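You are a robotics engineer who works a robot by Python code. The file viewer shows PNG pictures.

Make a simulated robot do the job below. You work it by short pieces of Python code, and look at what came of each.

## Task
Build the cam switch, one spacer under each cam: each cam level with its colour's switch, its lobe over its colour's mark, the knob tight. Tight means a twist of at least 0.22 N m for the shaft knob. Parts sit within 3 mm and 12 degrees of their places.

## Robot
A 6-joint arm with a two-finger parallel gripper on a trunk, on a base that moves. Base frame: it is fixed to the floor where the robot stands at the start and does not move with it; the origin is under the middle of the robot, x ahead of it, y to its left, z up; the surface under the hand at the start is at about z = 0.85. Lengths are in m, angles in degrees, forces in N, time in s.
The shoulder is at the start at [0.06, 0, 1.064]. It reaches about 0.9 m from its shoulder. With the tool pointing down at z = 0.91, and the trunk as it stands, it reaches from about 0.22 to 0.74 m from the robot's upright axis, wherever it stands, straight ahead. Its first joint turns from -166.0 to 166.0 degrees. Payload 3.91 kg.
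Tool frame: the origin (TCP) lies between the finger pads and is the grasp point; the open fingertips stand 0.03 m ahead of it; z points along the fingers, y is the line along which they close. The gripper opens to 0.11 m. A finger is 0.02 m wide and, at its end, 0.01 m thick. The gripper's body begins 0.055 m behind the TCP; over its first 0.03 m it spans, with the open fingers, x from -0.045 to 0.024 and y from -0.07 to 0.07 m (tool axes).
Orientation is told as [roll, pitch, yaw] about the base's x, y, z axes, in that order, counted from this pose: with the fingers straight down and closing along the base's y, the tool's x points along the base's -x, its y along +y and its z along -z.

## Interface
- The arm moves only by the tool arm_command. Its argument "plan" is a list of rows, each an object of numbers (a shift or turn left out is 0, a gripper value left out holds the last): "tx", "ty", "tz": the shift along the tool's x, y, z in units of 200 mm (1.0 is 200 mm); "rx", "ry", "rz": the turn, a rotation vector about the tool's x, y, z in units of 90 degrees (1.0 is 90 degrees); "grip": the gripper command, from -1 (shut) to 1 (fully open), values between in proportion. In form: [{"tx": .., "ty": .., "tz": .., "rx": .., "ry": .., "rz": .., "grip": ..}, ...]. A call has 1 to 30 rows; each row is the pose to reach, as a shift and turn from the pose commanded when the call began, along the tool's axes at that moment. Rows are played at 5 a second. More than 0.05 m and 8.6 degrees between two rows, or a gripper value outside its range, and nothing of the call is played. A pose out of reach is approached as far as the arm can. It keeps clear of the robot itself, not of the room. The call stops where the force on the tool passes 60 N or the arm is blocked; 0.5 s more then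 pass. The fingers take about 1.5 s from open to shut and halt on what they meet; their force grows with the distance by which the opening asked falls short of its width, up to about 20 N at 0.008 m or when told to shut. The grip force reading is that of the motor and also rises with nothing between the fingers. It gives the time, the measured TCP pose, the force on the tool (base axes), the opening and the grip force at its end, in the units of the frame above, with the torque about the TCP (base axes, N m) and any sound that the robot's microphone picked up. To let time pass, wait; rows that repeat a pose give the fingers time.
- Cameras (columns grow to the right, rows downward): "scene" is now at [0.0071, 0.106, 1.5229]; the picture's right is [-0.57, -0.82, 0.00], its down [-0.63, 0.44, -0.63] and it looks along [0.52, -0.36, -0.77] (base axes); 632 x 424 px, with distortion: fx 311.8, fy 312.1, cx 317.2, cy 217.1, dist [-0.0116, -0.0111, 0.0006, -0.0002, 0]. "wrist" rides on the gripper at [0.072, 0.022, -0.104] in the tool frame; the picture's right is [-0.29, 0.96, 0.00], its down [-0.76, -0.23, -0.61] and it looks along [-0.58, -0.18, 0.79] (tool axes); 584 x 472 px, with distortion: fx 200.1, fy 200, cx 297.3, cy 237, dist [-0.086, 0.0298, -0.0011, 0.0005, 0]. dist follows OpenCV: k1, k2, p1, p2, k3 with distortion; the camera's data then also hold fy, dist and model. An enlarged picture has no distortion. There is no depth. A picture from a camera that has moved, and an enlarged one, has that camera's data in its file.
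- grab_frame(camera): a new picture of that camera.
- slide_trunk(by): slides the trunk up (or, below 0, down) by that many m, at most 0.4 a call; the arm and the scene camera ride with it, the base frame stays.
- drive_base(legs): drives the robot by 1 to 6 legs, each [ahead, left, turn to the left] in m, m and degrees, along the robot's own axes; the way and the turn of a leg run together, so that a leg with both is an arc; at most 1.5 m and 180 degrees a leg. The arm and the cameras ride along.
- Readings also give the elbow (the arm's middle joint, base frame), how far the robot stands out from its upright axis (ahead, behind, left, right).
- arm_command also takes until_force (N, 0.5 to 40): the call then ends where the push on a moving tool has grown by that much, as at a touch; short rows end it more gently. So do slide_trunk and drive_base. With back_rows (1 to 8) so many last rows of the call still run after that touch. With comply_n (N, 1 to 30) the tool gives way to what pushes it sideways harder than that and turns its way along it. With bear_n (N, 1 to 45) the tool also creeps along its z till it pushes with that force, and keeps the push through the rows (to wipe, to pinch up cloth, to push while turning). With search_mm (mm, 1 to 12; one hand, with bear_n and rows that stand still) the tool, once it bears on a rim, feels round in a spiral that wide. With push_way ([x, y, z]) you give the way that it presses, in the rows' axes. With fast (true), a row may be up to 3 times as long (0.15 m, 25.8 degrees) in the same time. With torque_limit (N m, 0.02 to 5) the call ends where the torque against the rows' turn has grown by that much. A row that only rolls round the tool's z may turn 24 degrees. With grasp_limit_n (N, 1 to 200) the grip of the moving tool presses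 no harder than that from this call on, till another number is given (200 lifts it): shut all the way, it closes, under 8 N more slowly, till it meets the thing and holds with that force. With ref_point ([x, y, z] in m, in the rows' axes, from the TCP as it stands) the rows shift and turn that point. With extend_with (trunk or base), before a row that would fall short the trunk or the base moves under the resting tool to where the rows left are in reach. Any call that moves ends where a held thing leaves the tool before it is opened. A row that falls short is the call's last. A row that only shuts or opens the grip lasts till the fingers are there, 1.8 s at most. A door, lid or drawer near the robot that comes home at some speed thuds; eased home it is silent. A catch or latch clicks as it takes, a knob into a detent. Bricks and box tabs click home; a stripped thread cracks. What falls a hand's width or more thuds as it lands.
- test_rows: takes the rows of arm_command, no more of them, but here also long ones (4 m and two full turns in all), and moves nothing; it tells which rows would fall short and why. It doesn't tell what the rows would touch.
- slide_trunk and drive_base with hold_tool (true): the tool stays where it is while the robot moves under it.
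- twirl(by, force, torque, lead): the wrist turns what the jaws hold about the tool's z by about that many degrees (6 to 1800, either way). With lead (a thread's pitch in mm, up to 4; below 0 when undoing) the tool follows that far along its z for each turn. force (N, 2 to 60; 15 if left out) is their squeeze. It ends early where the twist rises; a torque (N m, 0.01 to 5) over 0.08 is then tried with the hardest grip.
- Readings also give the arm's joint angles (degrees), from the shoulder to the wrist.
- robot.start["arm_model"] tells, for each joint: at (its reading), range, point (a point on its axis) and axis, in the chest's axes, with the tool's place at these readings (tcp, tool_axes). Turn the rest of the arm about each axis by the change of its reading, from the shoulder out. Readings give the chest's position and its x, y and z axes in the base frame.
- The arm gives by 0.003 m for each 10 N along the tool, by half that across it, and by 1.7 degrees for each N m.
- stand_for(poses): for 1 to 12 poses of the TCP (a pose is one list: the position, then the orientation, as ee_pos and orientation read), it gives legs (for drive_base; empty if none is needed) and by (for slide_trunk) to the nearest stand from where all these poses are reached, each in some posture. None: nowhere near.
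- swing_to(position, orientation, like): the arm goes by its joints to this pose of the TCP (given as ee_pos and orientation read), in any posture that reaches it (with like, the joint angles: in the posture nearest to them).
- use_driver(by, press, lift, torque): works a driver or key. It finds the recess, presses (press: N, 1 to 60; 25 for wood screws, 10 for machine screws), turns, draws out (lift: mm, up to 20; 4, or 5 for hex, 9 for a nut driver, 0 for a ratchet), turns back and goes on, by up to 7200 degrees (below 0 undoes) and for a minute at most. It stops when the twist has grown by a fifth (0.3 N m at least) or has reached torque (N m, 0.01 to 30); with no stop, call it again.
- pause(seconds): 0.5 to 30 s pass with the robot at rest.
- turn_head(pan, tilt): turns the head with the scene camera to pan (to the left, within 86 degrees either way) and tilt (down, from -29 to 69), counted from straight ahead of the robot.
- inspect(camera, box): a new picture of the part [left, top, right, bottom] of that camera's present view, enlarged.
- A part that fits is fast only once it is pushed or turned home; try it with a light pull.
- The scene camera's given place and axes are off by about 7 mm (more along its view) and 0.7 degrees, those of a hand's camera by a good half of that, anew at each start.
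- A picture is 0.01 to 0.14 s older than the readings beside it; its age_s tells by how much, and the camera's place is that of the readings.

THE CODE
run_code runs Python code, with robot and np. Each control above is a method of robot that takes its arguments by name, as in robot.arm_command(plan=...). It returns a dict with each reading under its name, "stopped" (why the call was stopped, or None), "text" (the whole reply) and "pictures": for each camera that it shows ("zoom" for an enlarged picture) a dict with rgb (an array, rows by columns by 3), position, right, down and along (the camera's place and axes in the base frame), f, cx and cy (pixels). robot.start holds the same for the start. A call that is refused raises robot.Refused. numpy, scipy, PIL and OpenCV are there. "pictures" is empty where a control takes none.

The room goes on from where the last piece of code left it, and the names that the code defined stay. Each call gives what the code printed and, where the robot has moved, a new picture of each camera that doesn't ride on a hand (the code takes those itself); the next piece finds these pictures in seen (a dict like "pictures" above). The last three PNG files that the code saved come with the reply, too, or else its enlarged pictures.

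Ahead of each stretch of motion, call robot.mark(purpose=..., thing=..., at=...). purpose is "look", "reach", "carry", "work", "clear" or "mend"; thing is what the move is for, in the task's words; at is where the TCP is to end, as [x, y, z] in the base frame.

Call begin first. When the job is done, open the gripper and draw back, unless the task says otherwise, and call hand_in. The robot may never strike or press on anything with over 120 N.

Request:
begin()

```text
The code runs in /workdir/runs/start0.
time_s: 0.0
ee_pos: [0.354, -0.2504, 1.2258]
orientation: [0.0, 0.0, -0.1]
contact_force: [0.0, 0.5, -0.2]
torque: [0.01, 0.02, 0.01]
grip_width: 0.11
gripper_force: 0.0
joint angles: [40.4, 12.3, 0.0, 71.9, 0.0, 95.8, -40.4]
elbow: [0.0996, -0.0314, 1.4249]
trunk travel left (down, up): [-0.504, 0.086]
robot x, y, heading: [0.0013, -0.0006, -0.2]
stands out: [0.408, 0.296, 0.296, 0.32]
chest position: [0.0001, 0.0, 1.0626]
chest axes: [[1.0, 0.0, -0.0002], [0.0, 1.0, 0.0], [0.0002, 0.0, 1.0]]
head pan, tilt: [-35.0, 50.8]
at 0 s; pictures: scene
```

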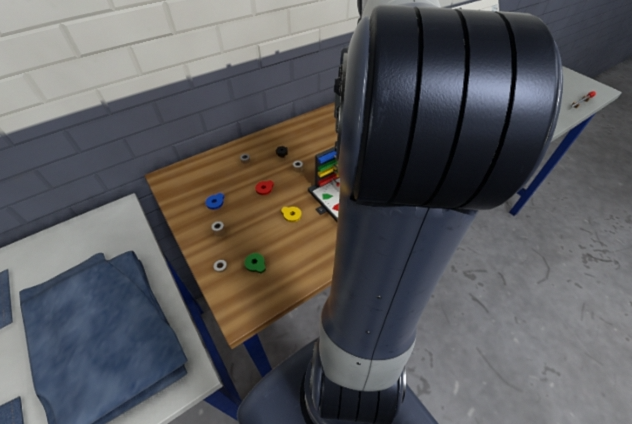

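```python
from PIL import Image
import cv2, json
print({k:v for k,v in robot.start.items() if k not in('pictures','text')})
w=robot.grab_frame(camera="wrist")
print(w['text'])
p=w['pictures']['wrist']
print({k:v for k,v in p.items() if k!='rgb'})
Image.fromarray(p['rgb']).resize((1168,944),Image.LANCZOS).save('w0.png')
z=robot.inspect(camera="scene",box=[190,130,370,290])
print(z['text'])
print({k:v for k,v in z['pictures']['zoom'].items() if k!='rgb'}, z['pictures']['zoom']['rgb'].shape)
Image.fromarray(z['pictures']['zoom']['rgb']).save('z0.png')
```

```text
{'stopped': None, 'time_s': 0.0, 'ee_pos': [0.354, -0.2504, 1.2258], 'orientation': [0.0, 0.0, -0.1], 'contact_force': [0.0, 0.5, -0.2], 'torque': [0.01, 0.02, 0.01], 'grip_width': 0.11, 'gripper_force': 0.0, 'joint angles': [40.4, 12.3, 0.0, 71.9, 0.0, 95.8, -40.4], 'elbow': [0.0996, -0.0314, 1.4249], 'trunk travel left (down, up)': [-0.504, 0.086], 'robot x, y, heading': [0.0013, -0.0006, -0.2], 'stands out': [0.408, 0.296, 0.296, 0.32], 'chest position': [0.0001, 0.0, 1.0626], 'chest axes': [[1.0, 0.0, -0.0002], [0.0, 1.0, 0.0], [0.0002, 0.0, 1.0]], 'head pan, tilt': [-35.0, 50.8], 'arm_model': {'at': [40.42, 12.33, 0.0, 71.89, 0.0, 95.78, -40.43], 'range': [[-164.0, 164.0], [-84.0, 118.0], [0.0, 0.0], [2.0, 152.0], [-164.0, 164.0], [-115.0, 115.0], [-172.0, 172.0]], 'point': [[0.0598, 0.0, -0.1655], [0.0597, 0.0, 0.0002], [0.0775, -0.0151, 0.1069], [0.0965, -0.0314, 0.3622], [0.1803, -0.1027, 0.3432], [0.3533, -0.2501, 0.3662], [0.3533, -0.2501, 0.2962]], 'axis': [[0.0002, 0.0, -1.0], [0.6484, 0.7613, 0.0001], [0.0, 0.0, 0.0], [0.6484, 0.7613, 0.0001], [0.7574, -0.6451, 0.1009], [0.6484, 0.7613, 0.0001], [0.0002, 0.0, -1.0]], 'slides': [False, False, False, False, False, False, False], 'tcp': [0.3533, -0.2501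, 0.1612], 'tool_axes': [[-1.0, 0.0, -0.0002], [0.0, 1.0, 0.0], [0.0002, 0.0, -1.0]]}}
taken
{'position': array([ 0.2806, -0.229 ,  1.3287]), 'right': array([2.911e-01, 9.567e-01, 2.000e-04]), 'down': array([ 0.7601, -0.2314,  0.6073]), 'along': array([ 0.5811, -0.1767, -0.7945]), 'f': 200.1, 'cx': 297.3, 'cy': 237.0, 'fy': 200.0, 'dist': array([-0.086 ,  0.0298, -0.0011,  0.0005,  0.    ]), 'model': 'radial', 'age_s': 0.022}
2.63 times; it has an f, cx and cy of its own
{'position': array([0.0071, 0.106 , 1.5229]), 'right': array([-5.742e-01, -8.187e-01,  1.000e-04]), 'down': array([-0.6345,  0.4448, -0.6321]), 'along': array([ 0.5175, -0.363 , -0.7749]), 'f': 819.0, 'cx': 414.1, 'cy': 229.5, 'age_s': 0.049} (421, 632, 3)
at 0 s; pictures: w0.png, z0.png
```

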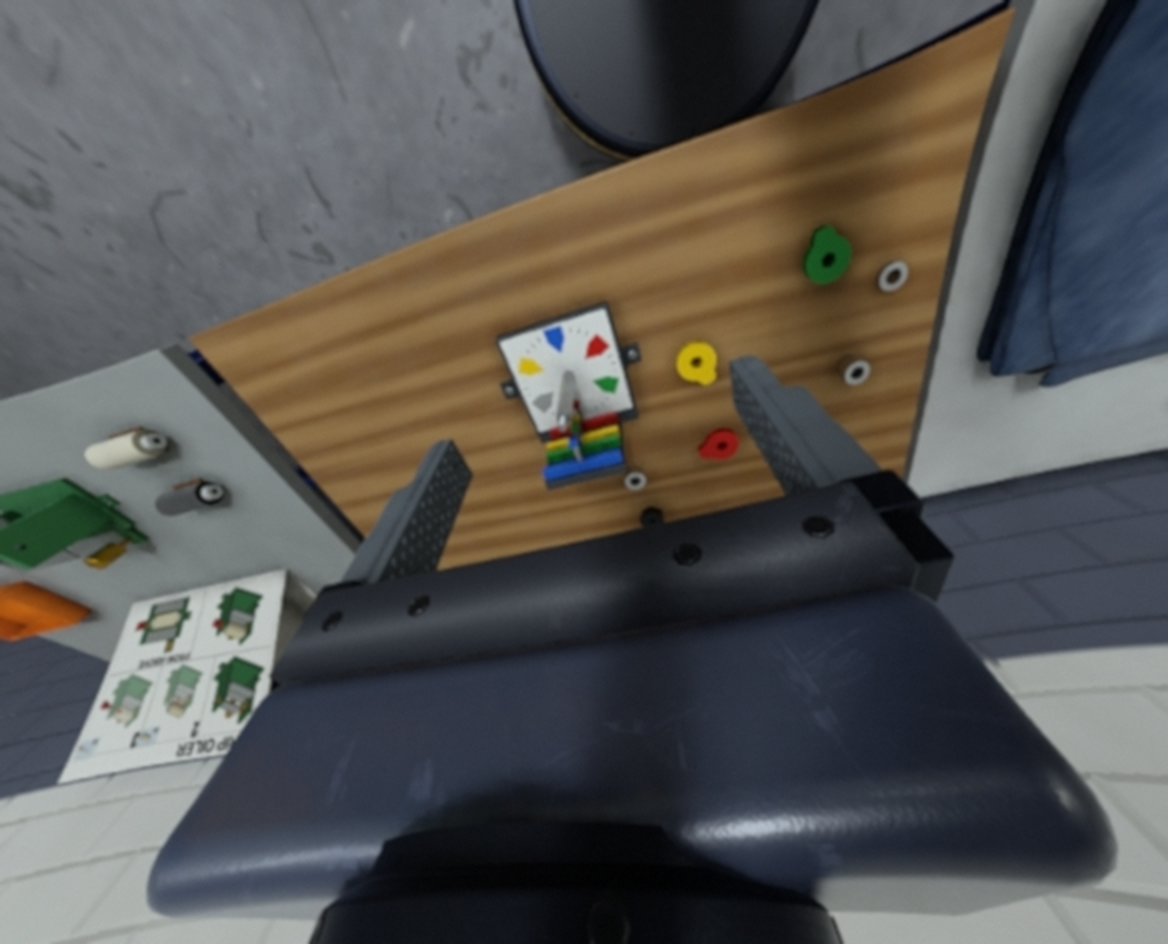

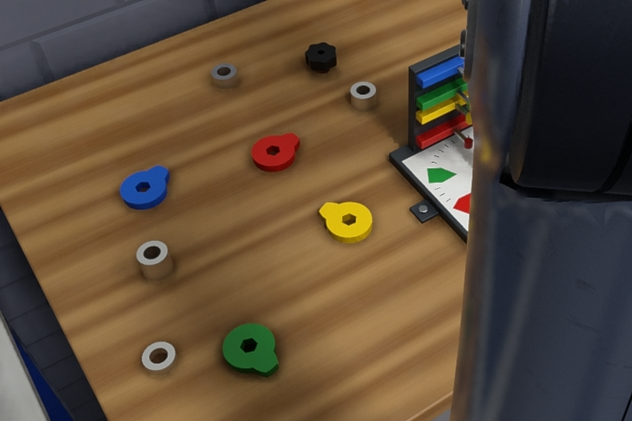

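```python
def zoom(cam,box,name=None,up=1):
    z=robot.inspect(camera=cam,box=[int(b) for b in box])
    p=z['pictures']['zoom']
    if name:
        im=Image.fromarray(p['rgb'])
        if up!=1: im=im.resize((int(im.width*up),int(im.height*up)),Image.LANCZOS)
        im.save(name)
    return p
zw=zoom('wrist',[235,140,335,250],'a.png',2)
z1=zoom('scene',[270,135,370,205],'b.png',2)
z2=zoom('scene',[190,190,310,280],'c.png',2)
for p in (zw,z1,z2): print(p['f'],p['cx'],p['cy'],p['rgb'].shape)
```

```text
843.4 345.6 419.5 (475, 584, 3)
1873.9 299.1 493.8 (421, 632, 3)
1457.7 630.8 127.0 (421, 632, 3)
at 0 s; pictures: a.png, b.png, c.png
```

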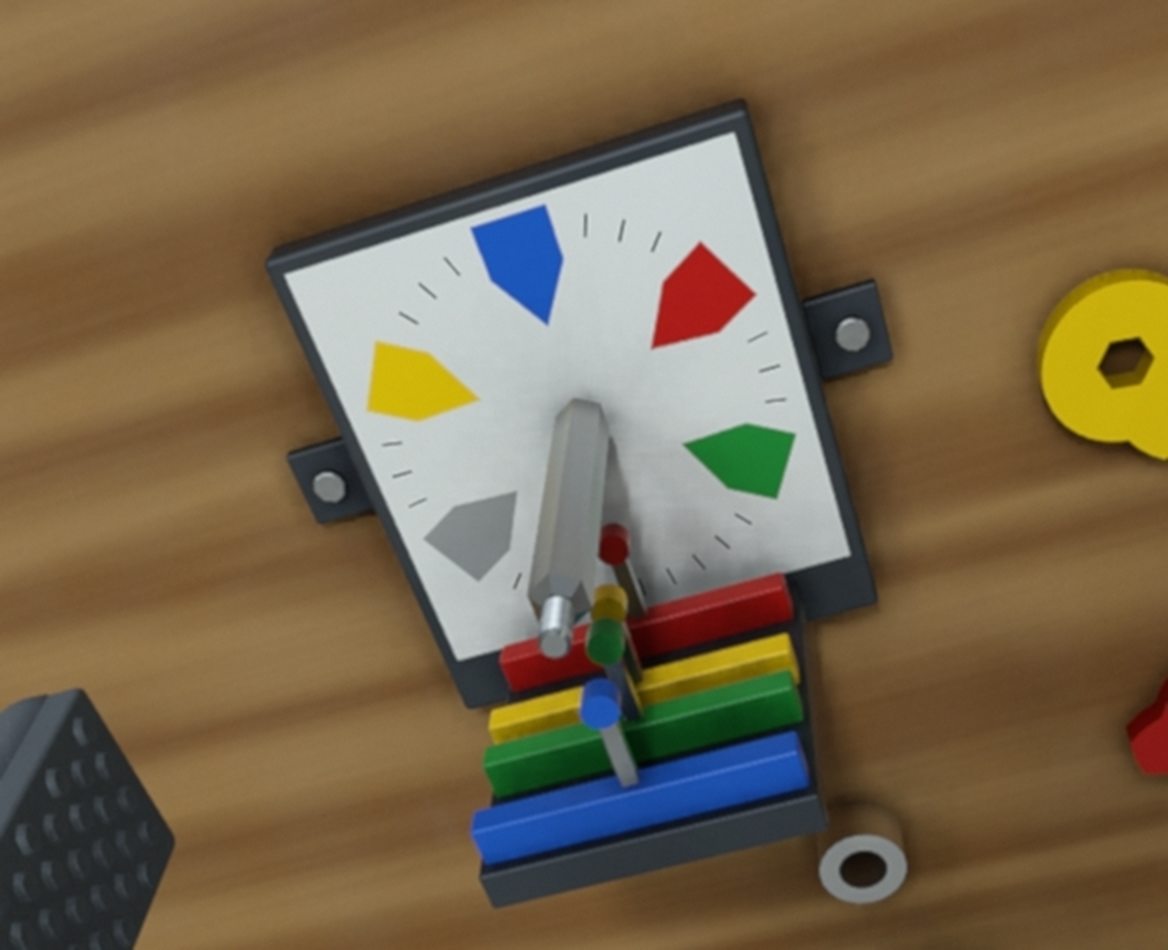

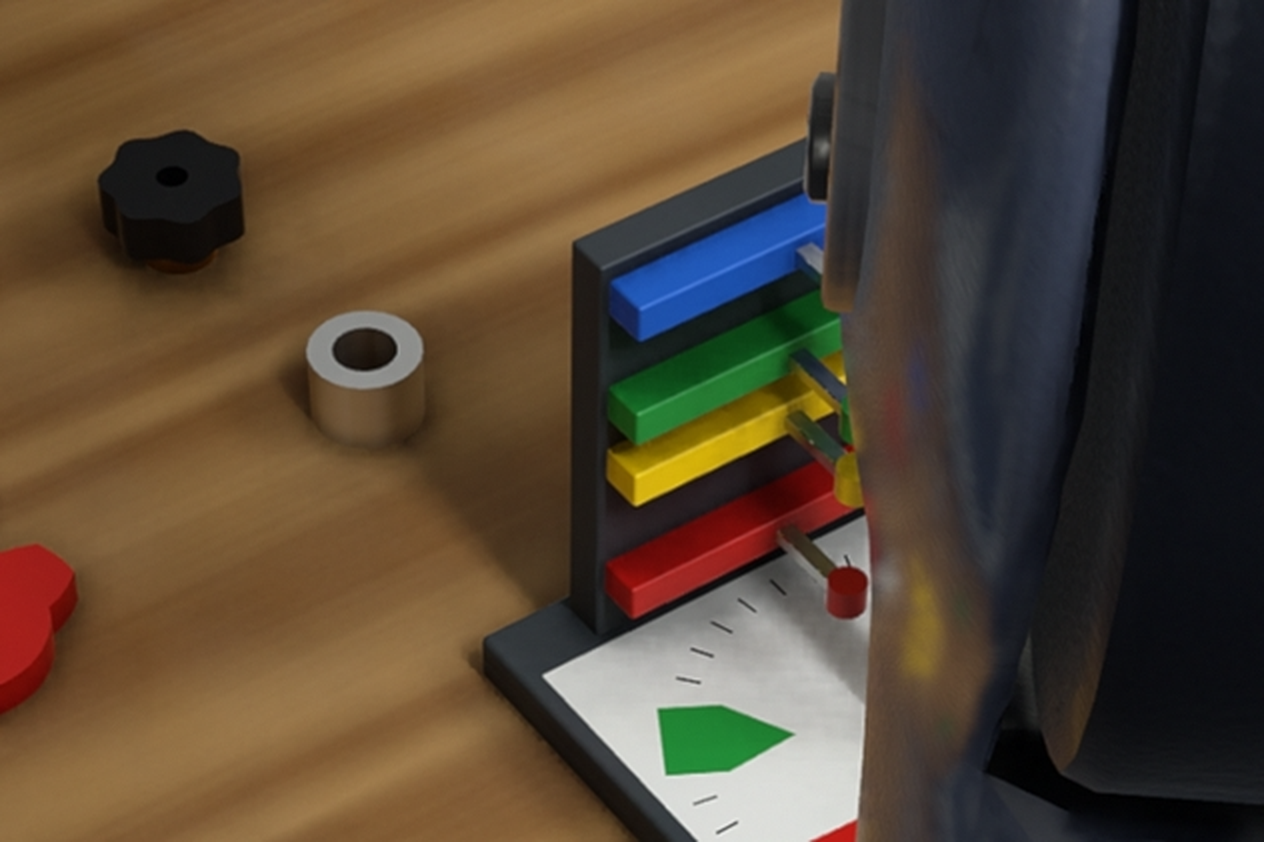

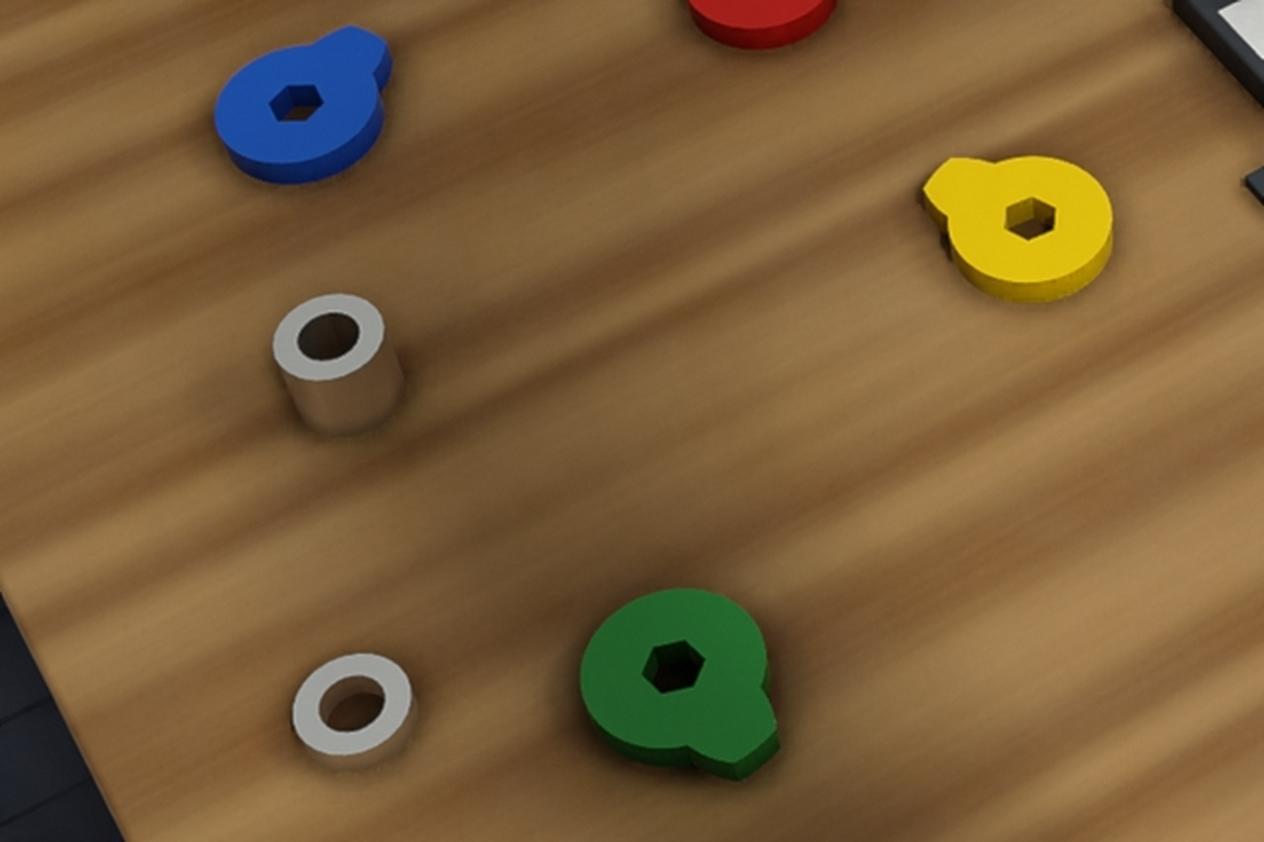

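```python
def camR(p):
    R=np.array([p['right'],p['down'],p['along']],float).T
    U,S,Vt=np.linalg.svd(R); return U@Vt
def ray(p,u,v):
    if 'dist' in p and p.get('dist') is not None:
        K=np.array([[p['f'],0,p['cx']],[0,p.get('fy',p['f']),p['cy']],[0,0,1]])
        x,y=cv2.undistortPoints(np.array([[[u,v]]],float),K,np.array(p['dist'],float))[0,0]
    else: x,y=(u-p['cx'])/p['f'],(v-p['cy'])/p['f']
    d=camR(p)@np.array([x,y,1]); return np.array(p['position'],float),d/np.linalg.norm(d)
def onz(p,u,v,z):
    o,d=ray(p,u,v); return o+d*(z-o[2])/d[2]
def proj(p,X):
    X=np.atleast_2d(np.array(X,float)); c=(X-np.array(p['position']))@camR(p)
    if 'dist' in p and p.get('dist') is not None:
        K=np.array([[p['f'],0,p['cx']],[0,p.get('fy',p['f']),p['cy']],[0,0,1]])
        r=cv2.projectPoints(c,np.zeros(3),np.zeros(3),K,np.array(p['dist'],float))[0][:,0]
    else: r=np.c_[c[:,0]/c[:,2]*p['f']+p['cx'],c[:,1]/c[:,2]*p['f']+p['cy']]
    return r[0] if len(r)==1 else r
def tri(rays):
    A=np.zeros((3,3));b=np.zeros(3)
    for o,d in rays:
        M=np.eye(3)-np.outer(d,d);A+=M;b+=M@o
    X=np.linalg.solve(A,b)
    return X,[float(np.linalg.norm(np.cross(X-o,d))) for o,d in rays]
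S0=robot.grab_frame(camera='scene')['pictures']['scene']
W0=robot.grab_frame(camera='wrist')['pictures']['wrist']
sp=dict(yellow=(292,213),red=(264,187),green=(254,261),sA=(220,265),sB=(217,226),sC=(298,163),knob=(282,150),blue=(214,201),sD=(245,157))
wp=dict(yellow=(348,181),red=(360.5,222.5),green=(414,130),sA=(446.5,138),sB=(428.5,186),sC=(318,240.5))
np.set_printoptions(precision=4,suppress=True)
for k in wp: print(k,tri([ray(S0,*sp[k]),ray(W0,*wp[k])]))
for k in sp: print(k,onz(S0,*sp[k],0.86))
ZS={};ZW={}
for k,(u,v) in sp.items(): ZS[k]=zoom('scene',[u-52,v-35,u+52,v+35])
for k,(u,v) in wp.items(): ZW[k]=zoom('wrist',[u-46,v-38,u+46,v+38])
def crop(p,c,h=70,s=3):
    c=np.round(c).astype(int)
    im=Image.fromarray(p['rgb']).crop((c[0]-h,c[1]-h,c[0]+h,c[1]+h)).resize((2*h*s,2*h*s),Image.BICUBIC)
    return im
def sheet(ims,n,name):
    w,h=ims[0].size; rows=(len(ims)+n-1)//n
    S=Image.new('RGB',(w*n,h*rows))
    for i,im in enumerate(ims): S.paste(im,((i%n)*w,(i//n)*h))
    S.save(name)
sheet([crop(ZS[k],proj(ZS[k],onz(S0,*sp[k],0.86)),80,3) for k in sp],3,'a.png')
sheet([crop(ZW[k],proj(ZW[k],onz(W0,*wp[k],0.86)),80,3) for k in wp],3,'b.png')
print([ZS[k]['f'] for k in ZS],[ZW[k]['f'] for k in ZW])
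```

```text
yellow (array([ 0.5031, -0.1605,  0.8513]), [0.004844852836868408, 0.004844852836868243])
red (array([ 0.6379, -0.1447,  0.8512]), [0.004493606605292813, 0.004493606605292696])
green (array([ 0.4259, -0.0003,  0.8507]), [0.004744545975204044, 0.004744545975203925])
sA (array([0.4639, 0.0741, 0.8499]), [0.00499271871484361, 0.00499271871484347])
sB (array([0.5662, 0.0329, 0.8671]), [0.005319926859155755, 0.005319926859155915])
sC (array([ 0.6502, -0.2755,  0.8716]), [0.004457915112405115, 0.004457915112405261])
yellow [ 0.5019 -0.1557  0.86  ]
red [ 0.6355 -0.1412  0.86  ]
green [0.4251 0.0029 0.86  ]
sA [0.4626 0.0762 0.86  ]
sB [0.579  0.0333 0.86  ]
sC [ 0.6677 -0.2824  0.86  ]
knob [ 0.7531 -0.274   0.86  ]
blue [0.6685 0.0036 0.86  ]
sD [ 0.7918 -0.1569  0.86  ]
[1878.5, 1873.9, 1876.2, 1869.2, 1871.5, 1871.5, 1869.2, 1871.5, 1866.9] [1200.6, 1217.7, 1137.0, 1149.9, 1155.2, 1233.9]
at 0 s; pictures: a.png, b.png
```

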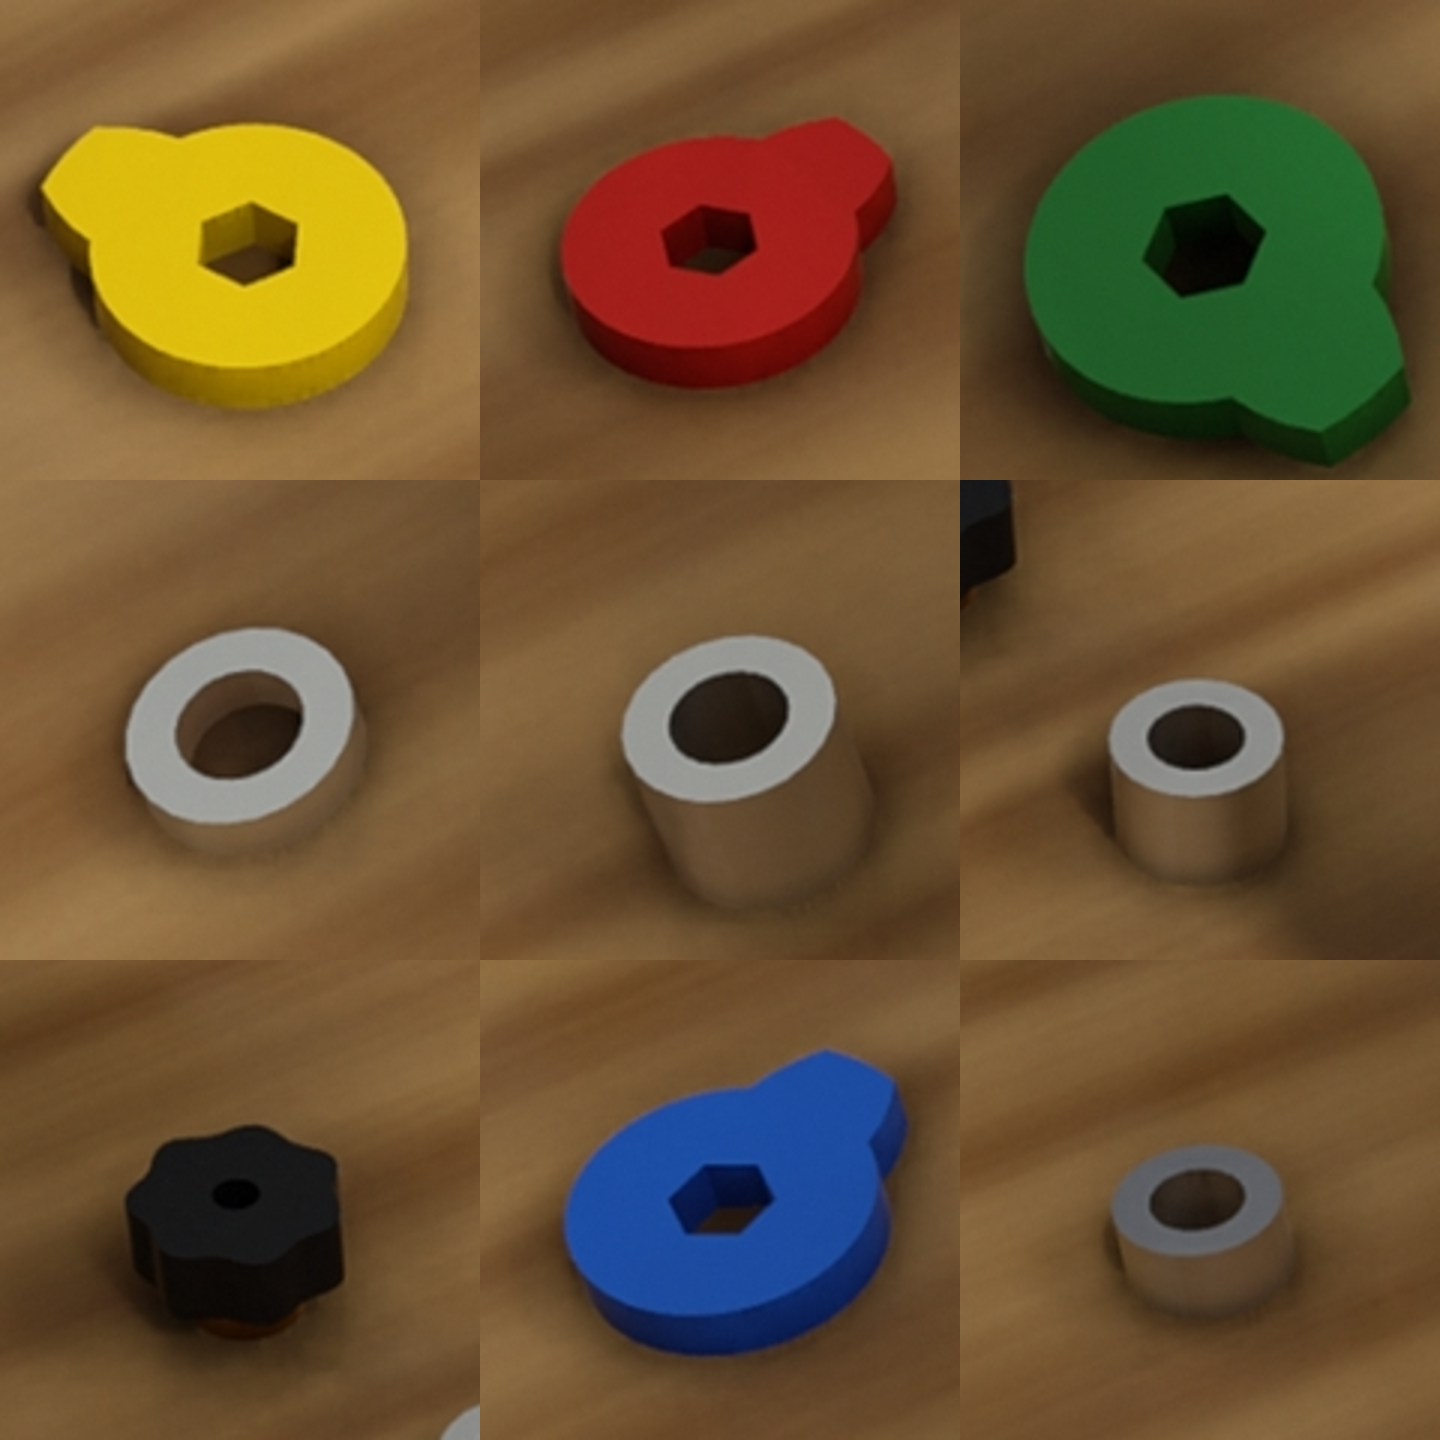

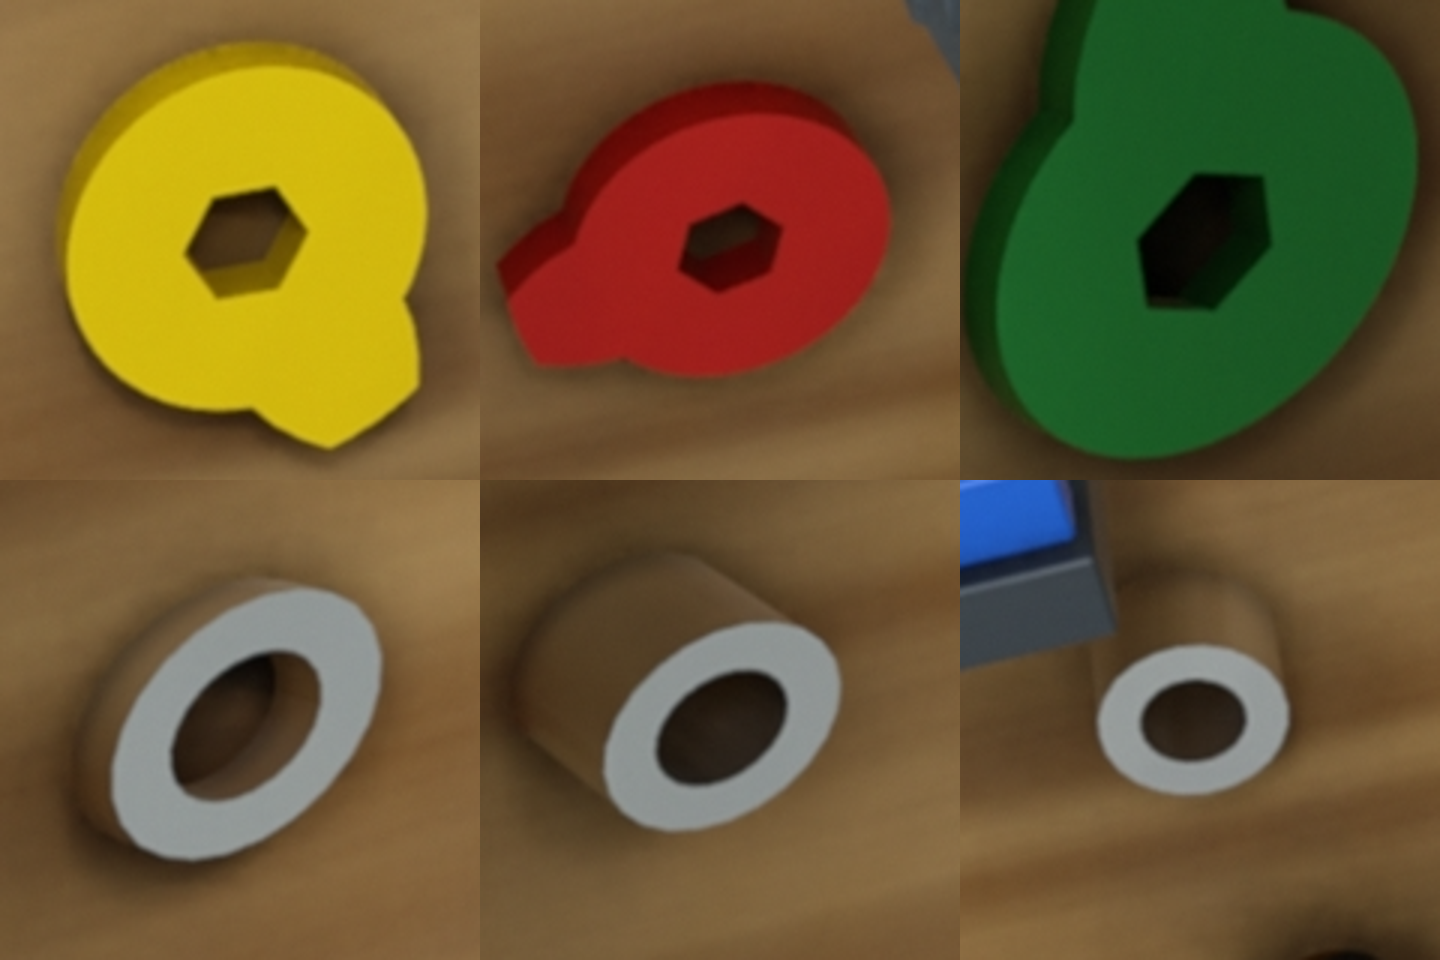

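```python
def vert(p,xy,u,v):
    o,d=ray(p,u,v); t=((np.array(xy[:2])-o[:2])@d[:2])/(d[:2]@d[:2]); return (o+t*d)[2]
keys=list(sp)
def tile(k,U,V):
    i=keys.index(k); c=np.round(proj(ZS[k],onz(S0,*sp[k],0.86)))
    return c[0]-80+(U-(i%3)*480+.5)/3-.5, c[1]-80+(V-(i//3)*480+.5)/3-.5
ZT=0.85
for k,top,bot in [('sA',(240,671),(253,705)),('sB',(715,801),(750,908)),('sC',(1196,796),(1200,884)),('sD',(1192,1255),(1203,1316)),('yellow',(248,366),(250,408)),('red',(700,347),(706,388)),('blue',(700,1314),(712,1355)),('green',(1320,432),(1330,466)),('knob',(165,1258),(172,1313))]:
    B=onz(ZS[k],*tile(k,*bot),ZT); print(k,round((vert(ZS[k],B,*tile(k,*top))-ZT)*1000,1))
# tower
h=lambda U,V:((U+.5)/2-.5,(V+.5)/2-.5)
B=onz(z1,*h(485,672),ZT); zb=vert(z1,B,*h(484,640)); print('base top',zb,B)
T=onz(z1,*h(598,634),zb); print('tower',T,vert(z1,T,*h(603,270)))
for n,a,b in [('blue',(611,283),(611,314)),('green',(609,390),(609,420)),('yellow',(608,452),(608,480)),('red',(607,564),(607,592))]:
    T2=onz(z1,*h(606,631),zb)
    za,zc=vert(z1,T2,*h(*a)),vert(z1,T2,*h(*b)); print(n,(za-zb)*1e3,(zc-zb)*1e3,((za+zc)/2-zb)*1e3)
# base in wrist zoom
for n,q in dict(c1=(285,274),c2=(735,132),c3=(850,555),c4=(457,660),blue=(548,325),red=(652,348),green=(684,444),grey=(517,491),yellow=(480,399)).items():
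    print(n,onz(zw,*h(*q),zb))
print('green tip',tri([ray(zw,*h(684,444)),ray(z1,*h(795,734))]),'c3',tri([ray(zw,*h(850,555)),ray(z1,*h(543,676))]))
```

```text
sA 8.7
sB 25.5
sC 20.4
sD 14.1
yellow 10.2
red 9.6
blue 9.5
green 9.2
knob 12.8
base top 0.8613081979389898 [ 0.5558 -0.2443  0.85  ]
tower [ 0.5414 -0.2686  0.8613] 0.9764152850058434
blue 110.50790445762782 101.50059227720887 106.0042483674184
green 78.76952918621716 69.53522676334167 74.15237797477947
yellow 59.51438150290711 50.599420572777106 55.05690103784211
red 22.993185734673126 13.492959669146543 18.243072701909835
c1 [ 0.4005 -0.3834  0.8613]
c2 [ 0.4008 -0.2535  0.8613]
c3 [ 0.5308 -0.2539  0.8613]
c4 [ 0.5307 -0.3841  0.8613]
blue [ 0.4354 -0.3185  0.8613]
red [ 0.4503 -0.2924  0.8613]
green [ 0.4809 -0.2922  0.8613]
grey [ 0.4807 -0.3448  0.8613]
yellow [ 0.4503 -0.3449  0.8613]
green tip (array([ 0.4853, -0.291 ,  0.8584]), [0.003333864196317202, 0.003333864196317132]) c3 (array([ 0.5371, -0.2527,  0.8566]), [0.0036244493462881775, 0.0036244493462883596])
at 0 s; pictures: none, as the robot has not moved
```

```python
H=dict(sA=.008,sB=.026,sC=.020,sD=.014,yellow=.01,red=.01,green=.01,blue=.01,knob=.022)
cen=dict(yellow=(248,244),red=(709,240),green=(1204,246),sA=(240,725),sB=(729,718),sC=(1196,737),knob=(236,1194),blue=(721,1199),sD=(1197,1199))
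P0={k:onz(ZS[k],*tile(k,*cen[k]),ZT+H[k]) for k in cen}
for k in P0: print(k,P0[k],np.hypot(*P0[k][:2]))
tips=dict(yellow=[(42,187),(96,127)],red=[(836,117),(892,161)],green=[(1403,364),(1320,432)],blue=[(826,1049),(895,1080)])
LOBE={}
for k in tips:
    a,b=[onz(ZS[k],*tile(k,*q),ZT+.01) for q in tips[k]]
    m=(a+b)/2-P0[k]; LOBE[k]=np.degrees(np.arctan2(m[1],m[0])); print(k,LOBE[k],np.linalg.norm(m),np.linalg.norm(a-b))
d=lambda k,a,b:np.linalg.norm(onz(ZS[k],*tile(k,*a),ZT+H[k])-onz(ZS[k],*tile(k,*b),ZT+H[k]))
print('cam dia',d('yellow',(90,250),(407,244)),'hex',d('yellow',(252,202),(244,287)),d('yellow',(203,221),(294,267)))
print('spacer',d('sC',(1109,738),(1284,738)),d('sC',(1147,738),(1245,738)),'knob',d('knob',(126,1200),(340,1190)),d('knob',(212,1194),(260,1194)))
print('table',onz(S0,232,346,ZT),onz(S0,330,285,ZT),onz(S0,146,176,ZT),onz(W0,96,167,ZT),onz(W0,506,5,ZT), 'leg',onz(S0,265,372,0.3))
poses=[list(P0[k][:2])+[0.883,0,0,0] for k in P0]+[[.468,-.318,.93,0,0,0],[.468,-.318,1.06,0,0,0],list(P0['sD'][:2])+[1.03,0,0,0]]
print(robot.stand_for(poses=[[float(x) for x in q] for q in poses]))
zz=zoom('scene',[170,270,400,424],'a.png',2)
zz=zoom('wrist',[230,0,520,130],'b.png',2)
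zsh=zoom('wrist',[240,160,330,235],'c.png',2)
```

```text
yellow [ 0.5006 -0.1562  0.86  ] 0.524394298112666
red [ 0.6367 -0.1398  0.86  ] 0.6518271052670328
green [0.4241 0.0027 0.86  ] 0.4241260401625619
sA [0.4635 0.0765 0.858 ] 0.4697213226441799
sB [0.5649 0.034  0.876 ] 0.5658749543913151
sC [ 0.6547 -0.2735  0.87  ] 0.7095010429217139
knob [ 0.742  -0.2674  0.872 ] 0.7887315213621546
blue [0.669  0.0034 0.86  ] 0.6690427249016961
sD [ 0.7881 -0.1553  0.864 ] 0.8032560160448339
yellow 23.35519987044875 0.03366551799075876 0.014424114683667187
red -79.59762583551314 0.0333651291021114 0.014763682358699588
green -169.32844908392633 0.033620946094748444 0.01433326224034378
blue -64.25648825105581 0.03375253759627376 0.01433610154743195
cam dia 0.04854551253876433 hex 0.01699606330973312 0.017099871658932043
spacer 0.030502283282572137 0.017081278092081813 knob 0.038825611341309484 0.008732770646178304
table [0.2746 0.1356 0.85  ] [ 0.2695 -0.1151  0.85  ] [0.9011 0.1349 0.85  ] [ 0.2742 -0.7531  0.85  ] [0.2779 0.1244 0.85  ] leg [0.3416 0.1014 0.3   ]
{'stopped': None, 'text': 'legs: [[0.225, -0.3, 0.0]]\nby: -0.1', 'legs': [[0.225, -0.3, 0.0]], 'by': -0.1, 'pictures': {}}
at 0 s; pictures: scene, a.png, b.png, c.png
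```

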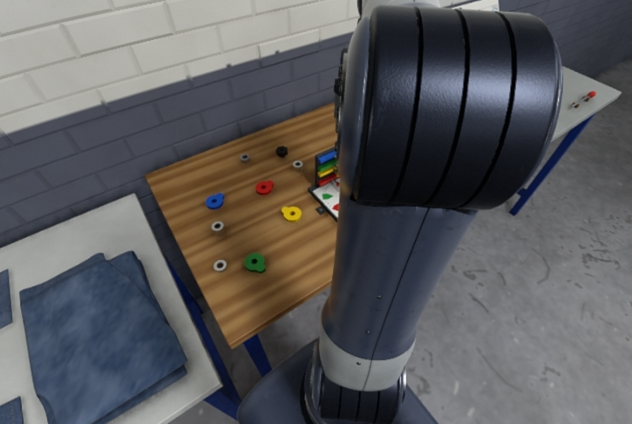

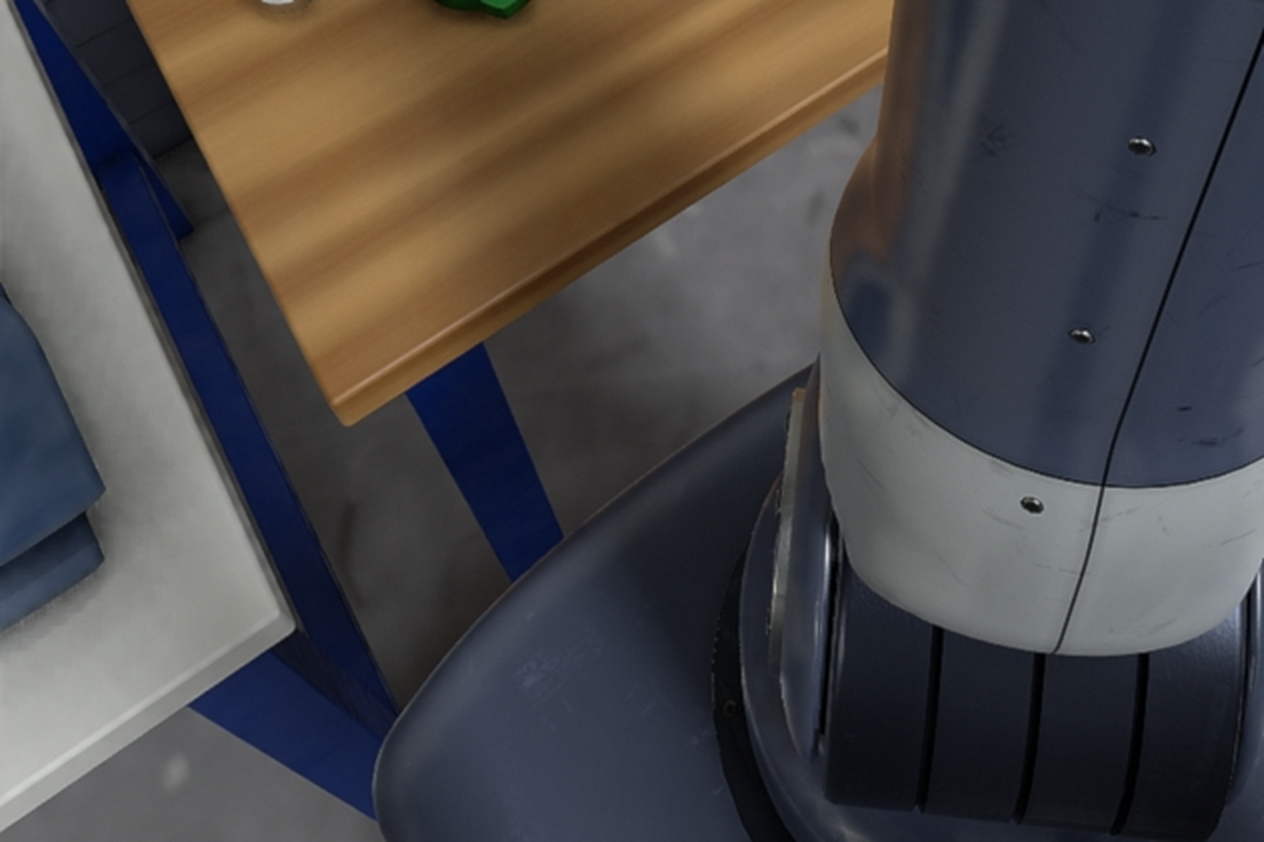

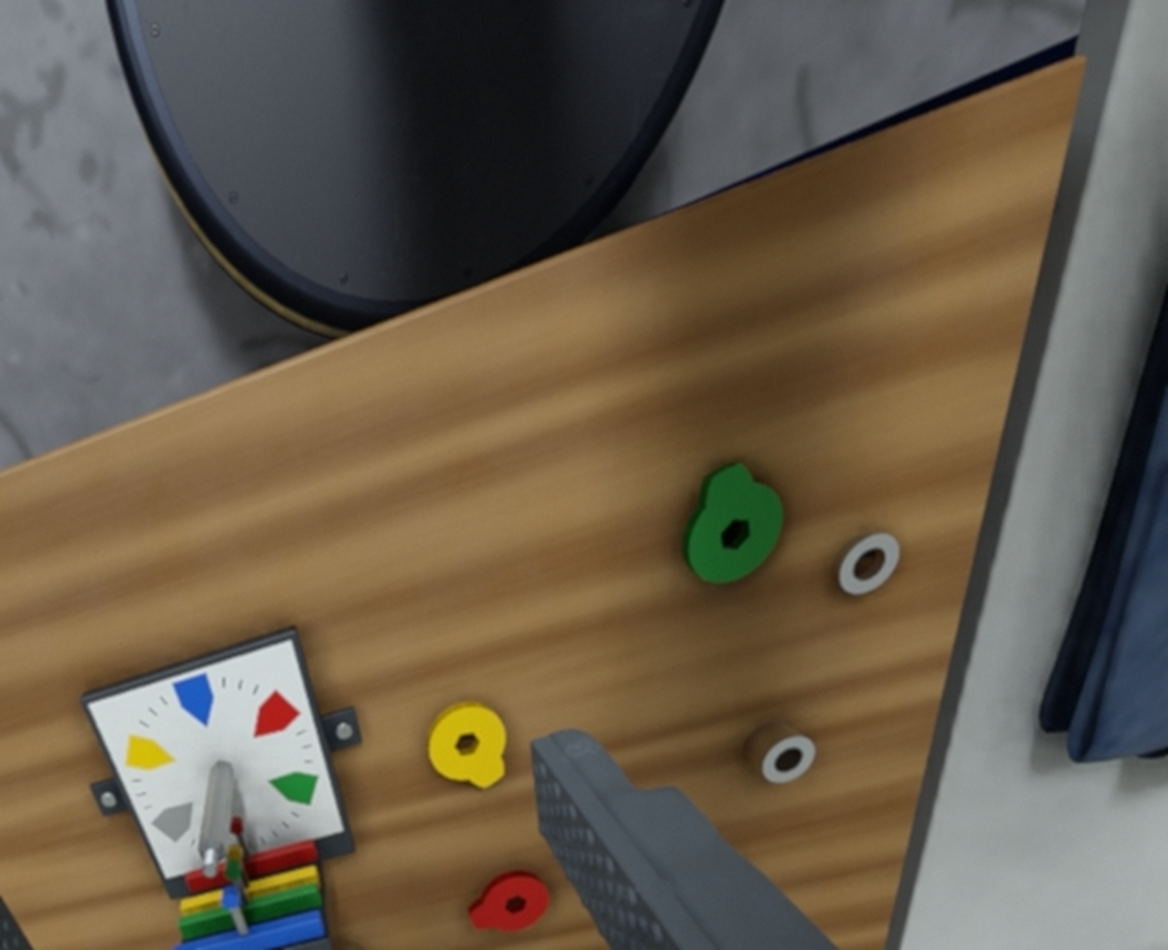

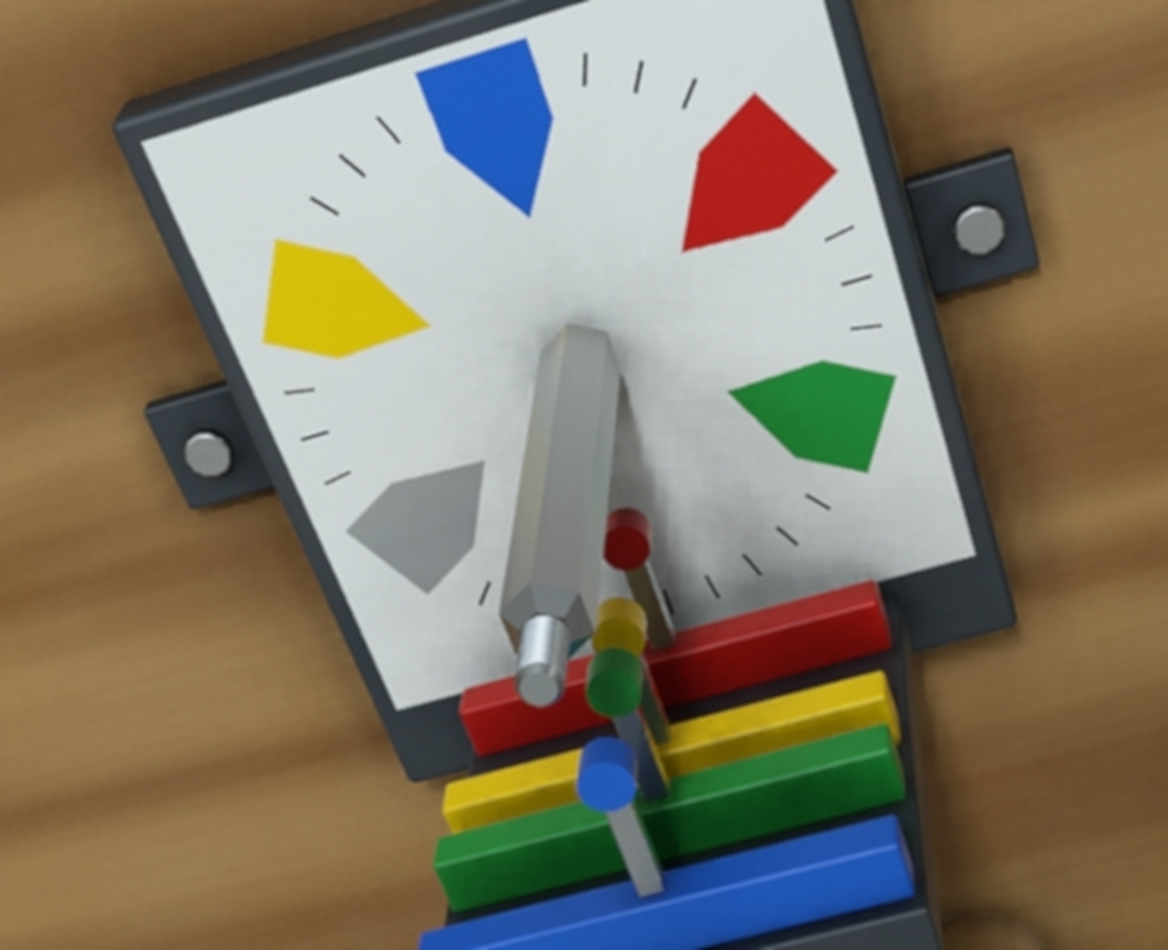

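```python
from scipy.spatial.transform import Rotation as Ro
from scipy.optimize import least_squares
AM=robot.start['arm_model']
R0=np.diag([-1.,1,-1])
def Rof(o): return Ro.from_euler('xyz',o,degrees=True).as_matrix()@R0
def fk(q):
    R=np.eye(3);t=np.zeros(3)
    for i in range(7):
        a=np.array(AM['axis'][i]);n=np.linalg.norm(a)
        if n==0: continue
        Ri=Ro.from_rotvec(a/n*np.radians(q[i]-AM['at'][i])).as_matrix();p=np.array(AM['point'][i])
        t=t+R@(p-Ri@p);R=R@Ri
    return R@np.array(AM['tcp'])+t,R@np.array(AM['tool_axes']).T
idx=[0,1,3,4,5,6]
def ik(p,o,chest):
    lo=np.array([AM['range'][i][0] for i in idx]);hi=np.array([AM['range'][i][1] for i in idx])
    def f(x):
        q=np.zeros(7);q[idx]=x;a,R=fk(q)
        return np.r_[(a+chest-p)*1000,Ro.from_matrix(R@Rof(o).T).as_rotvec()*300]
    r=least_squares(f,np.array(AM['at'])[idx],bounds=(lo,hi)); return np.round(r.x,1),round(np.linalg.norm(r.fun),1)
for ch in ([0.05,-0.15,1.0626],[0.07,-0.17,1.0626],[0.07,-0.17,1.13]):
    print(ch)
    for k,z in [('sD',.883),('sD',.98),('knob',.885),('sA',.883),('green',.883),('blue',.883)]:
        print('  ',k,z,ik(np.r_[P0[k][:2],z],[0,0,0],np.array(ch)))
    print('   shaft',ik(np.r_[.468,-.318,1.04],[0,0,0],np.array(ch)))
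for z in (0.9,0.85,0.8): print(z,[onz(S0,u,v,z)[:2] for u,v in [(316,339),(290,354),(260,380),(243,398),(238,415)]])
print('base',[onz(W0,u/2,v/2,0.25)[:2] for u,v in [(516,0),(550,105),(630,156),(740,120),(816,5)]])
print('leg',[onz(S0,u,v,z)[:2] for u,v in [(245,344),(258,335)] for z in (0.8,0.7,0.6,.5,.4)])
C=np.array([.4656,-.3186])
for n,q in dict(tip=(540,686),cone=(543,632),hex=(546,621)).items(): print(n,(vert(zsh,C,*h(*q))-zb)*1e3)
print('roller',onz(zsh,*h(605,787),zb+.107),onz(zsh,*h(626,548),zb+.023))
print('hexw',[onz(zsh,*h(*q),zb+.105) for q in [(501,612),(533,586),(578,593),(591,632)]])
print('stud',np.linalg.norm(onz(zsh,*h(517,676),zb+.125)-onz(zsh,*h(565,682),zb+.125)))
```

```text
[0.05, -0.15, 1.0626]
   sD 0.883 (array([ 0.4, 78.3, 20. , -0. , 81.7, -0.4]), np.float64(0.0))
   sD 0.98 (array([ 0.4, 73.8, 12.4, -0. , 93.7, -0.4]), np.float64(0.0))
   knob 0.885 (array([ 10.5,  69.7,  37.4,  -0. ,  72.9, -10.5]), np.float64(0.0))
   sA 0.883 (array([-32.6,  41.1,  96.7,   0. ,  42.2,  32.6]), np.float64(0.0))
   green 0.883 (array([-25.9,  34.4, 110.5,   0. ,  35.1,  25.9]), np.float64(0.0))
   blue 0.883 (array([-15.3,  59.5,  58.8,   0. ,  61.7,  15.3]), np.float64(0.0))
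   shaft (array([ 25.1,  21.1,  93.6,  -0. ,  65.2, -25.1]), np.float64(0.0))
[0.07, -0.17, 1.0626]
   sD 0.883 (array([-1.3, 73.1, 30.7,  0. , 76.2,  1.3]), np.float64(0.0))
   sD 0.98 (array([-1.3, 67.4, 25.3,  0. , 87.3,  1.3]), np.float64(0.0))
   knob 0.885 (array([ 9. , 65.4, 46.1, -0. , 68.4, -9. ]), np.float64(0.0))
   sA 0.883 (array([-36.5,  40.6,  97.8,   0. ,  41.7,  36.4]), np.float64(0.0))
   green 0.883 (array([-30.4,  33.7, 112. ,   0. ,  34.3,  30.4]), np.float64(0.0))
   blue 0.883 (array([-17.8,  57.6,  62.6,   0. ,  59.8,  17.8]), np.float64(0.0))
   shaft (array([ 23.6,  17.4,  98.5,  -0. ,  64. , -23.6]), np.float64(0.0))
[0.07, -0.17, 1.13]
   sD 0.883 (array([-1.3, 79.1, 30.3,  0. , 70.5,  1.3]), np.float64(0.0))
   sD 0.98 (array([-1.3, 70.9, 29.9,  0. , 79.2,  1.3]), np.float64(0.0))
   knob 0.885 (array([ 9. , 71.8, 45.9, -0. , 62.4, -9. ]), np.float64(0.0))
   sA 0.883 (array([-36.5,  50. ,  97.5,   0. ,  32.6,  36.4]), np.float64(0.0))
   green 0.883 (array([-30.4,  45.1, 111.7,   0. ,  23.2,  30.4]), np.float64(0.0))
   blue 0.883 (array([-17.8,  64.6,  62.3,   0. ,  53.1,  17.8]), np.float64(0.0))
   shaft (array([ 23.6,  24.2, 103.5,  -0. ,  52.3, -23.6]), np.float64(0.0))
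0.9 [array([ 0.1726, -0.0073]), array([0.178 , 0.0492]), array([0.1709, 0.1177]), array([0.1625, 0.1561]), array([0.1442, 0.1749])]
0.85 [array([ 0.1859, -0.0164]), array([0.1917, 0.0447]), array([0.184 , 0.1186]), array([0.175 , 0.1602]), array([0.1552, 0.1804])]
0.8 [array([ 0.1991, -0.0255]), array([0.2054, 0.0401]), array([0.1972, 0.1196]), array([0.1874, 0.1642]), array([0.1662, 0.186 ])]
base [array([-0.0207, -0.2887]), array([ 0.1304, -0.2793]), array([ 0.2612, -0.1429]), array([0.2666, 0.093 ]), array([0.1488, 0.237 ])]
leg [array([0.2817, 0.1118]), array([0.3197, 0.1126]), array([0.3577, 0.1134]), array([0.3957, 0.1142]), array([0.4336, 0.115 ]), array([0.2827, 0.0782]), array([0.3208, 0.0744]), array([0.3589, 0.0705]), array([0.3971, 0.0667]), array([0.4352, 0.0628])]
tip 126.43934880716424
cone 109.41736554678772
hex 105.69577947467046
roller [ 0.4984 -0.3198  0.9683] [ 0.4968 -0.3187  0.8843]
hexw [array([ 0.462 , -0.3257,  0.9663]), array([ 0.459 , -0.319 ,  0.9663]), array([ 0.4624, -0.3123,  0.9663]), array([ 0.4699, -0.3127,  0.9663])]
stud 0.007650689825275185
at 0 s; pictures: none, as the robot has not moved
```

```python
LOG=[]
def show(r):
    print({k:r.get(k) for k in ('stopped','time_s','ee_pos','orientation','contact_force','torque','grip_width','gripper_force','joint angles','chest position','robot x, y, heading')})
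    for l in r['text'].split('\n'):
        if l.split(':')[0] not in ('time_s','ee_pos','orientation','contact_force','torque','grip_width','gripper_force','joint angles','chest position','robot x, y, heading','elbow','trunk travel left (down, up)','stands out','chest axes','head pan, tilt'): print('  >',l)
robot.mark(purpose='reach',thing='14 mm spacer',at=[0.409,-0.41,1.226])
r=robot.drive_base(legs=[[0.055,-0.16,0]]); show(r); LAST=r
W1=robot.grab_frame(camera='wrist')['pictures']['wrist']
S1=robot.grab_frame(camera='scene')['pictures']['scene']
for W,rr in ((W0,robot.start),(W1,r)):
    R=Rof(rr['orientation']); print(R.T@(W['position']-np.array(rr['ee_pos'])),(R.T@camR(W)).T.ravel())
Image.fromarray(W1['rgb']).resize((1168,944),Image.LANCZOS).save('a.png')
print(r['pictures'].keys())
```

```text
{'stopped': None, 'time_s': 1.8, 'ee_pos': [0.4087, -0.4145, 1.2239], 'orientation': [0.0, 0.0, 0.0], 'contact_force': [-0.4, 0.1, -0.3], 'torque': [-0.01, 0.0, 0.0], 'grip_width': 0.11, 'gripper_force': 0.1, 'joint angles': [40.4, 12.4, 0.0, 71.9, 0.0, 95.8, -40.4], 'chest position': [0.0545, -0.1652, 1.0632], 'robot x, y, heading': [0.0536, -0.1661, 0.1]}
[ 0.0734  0.0213 -0.1029] [-0.2894  0.9572 -0.0002 -0.7604 -0.2301 -0.6073 -0.5813 -0.1756  0.7945]
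[ 0.0724  0.0222 -0.105 ] [-0.2889  0.9573  0.0016 -0.7606 -0.2286 -0.6077 -0.5814 -0.1768  0.7942]
dict_keys([])
at 2 s; pictures: scene, a.png
```

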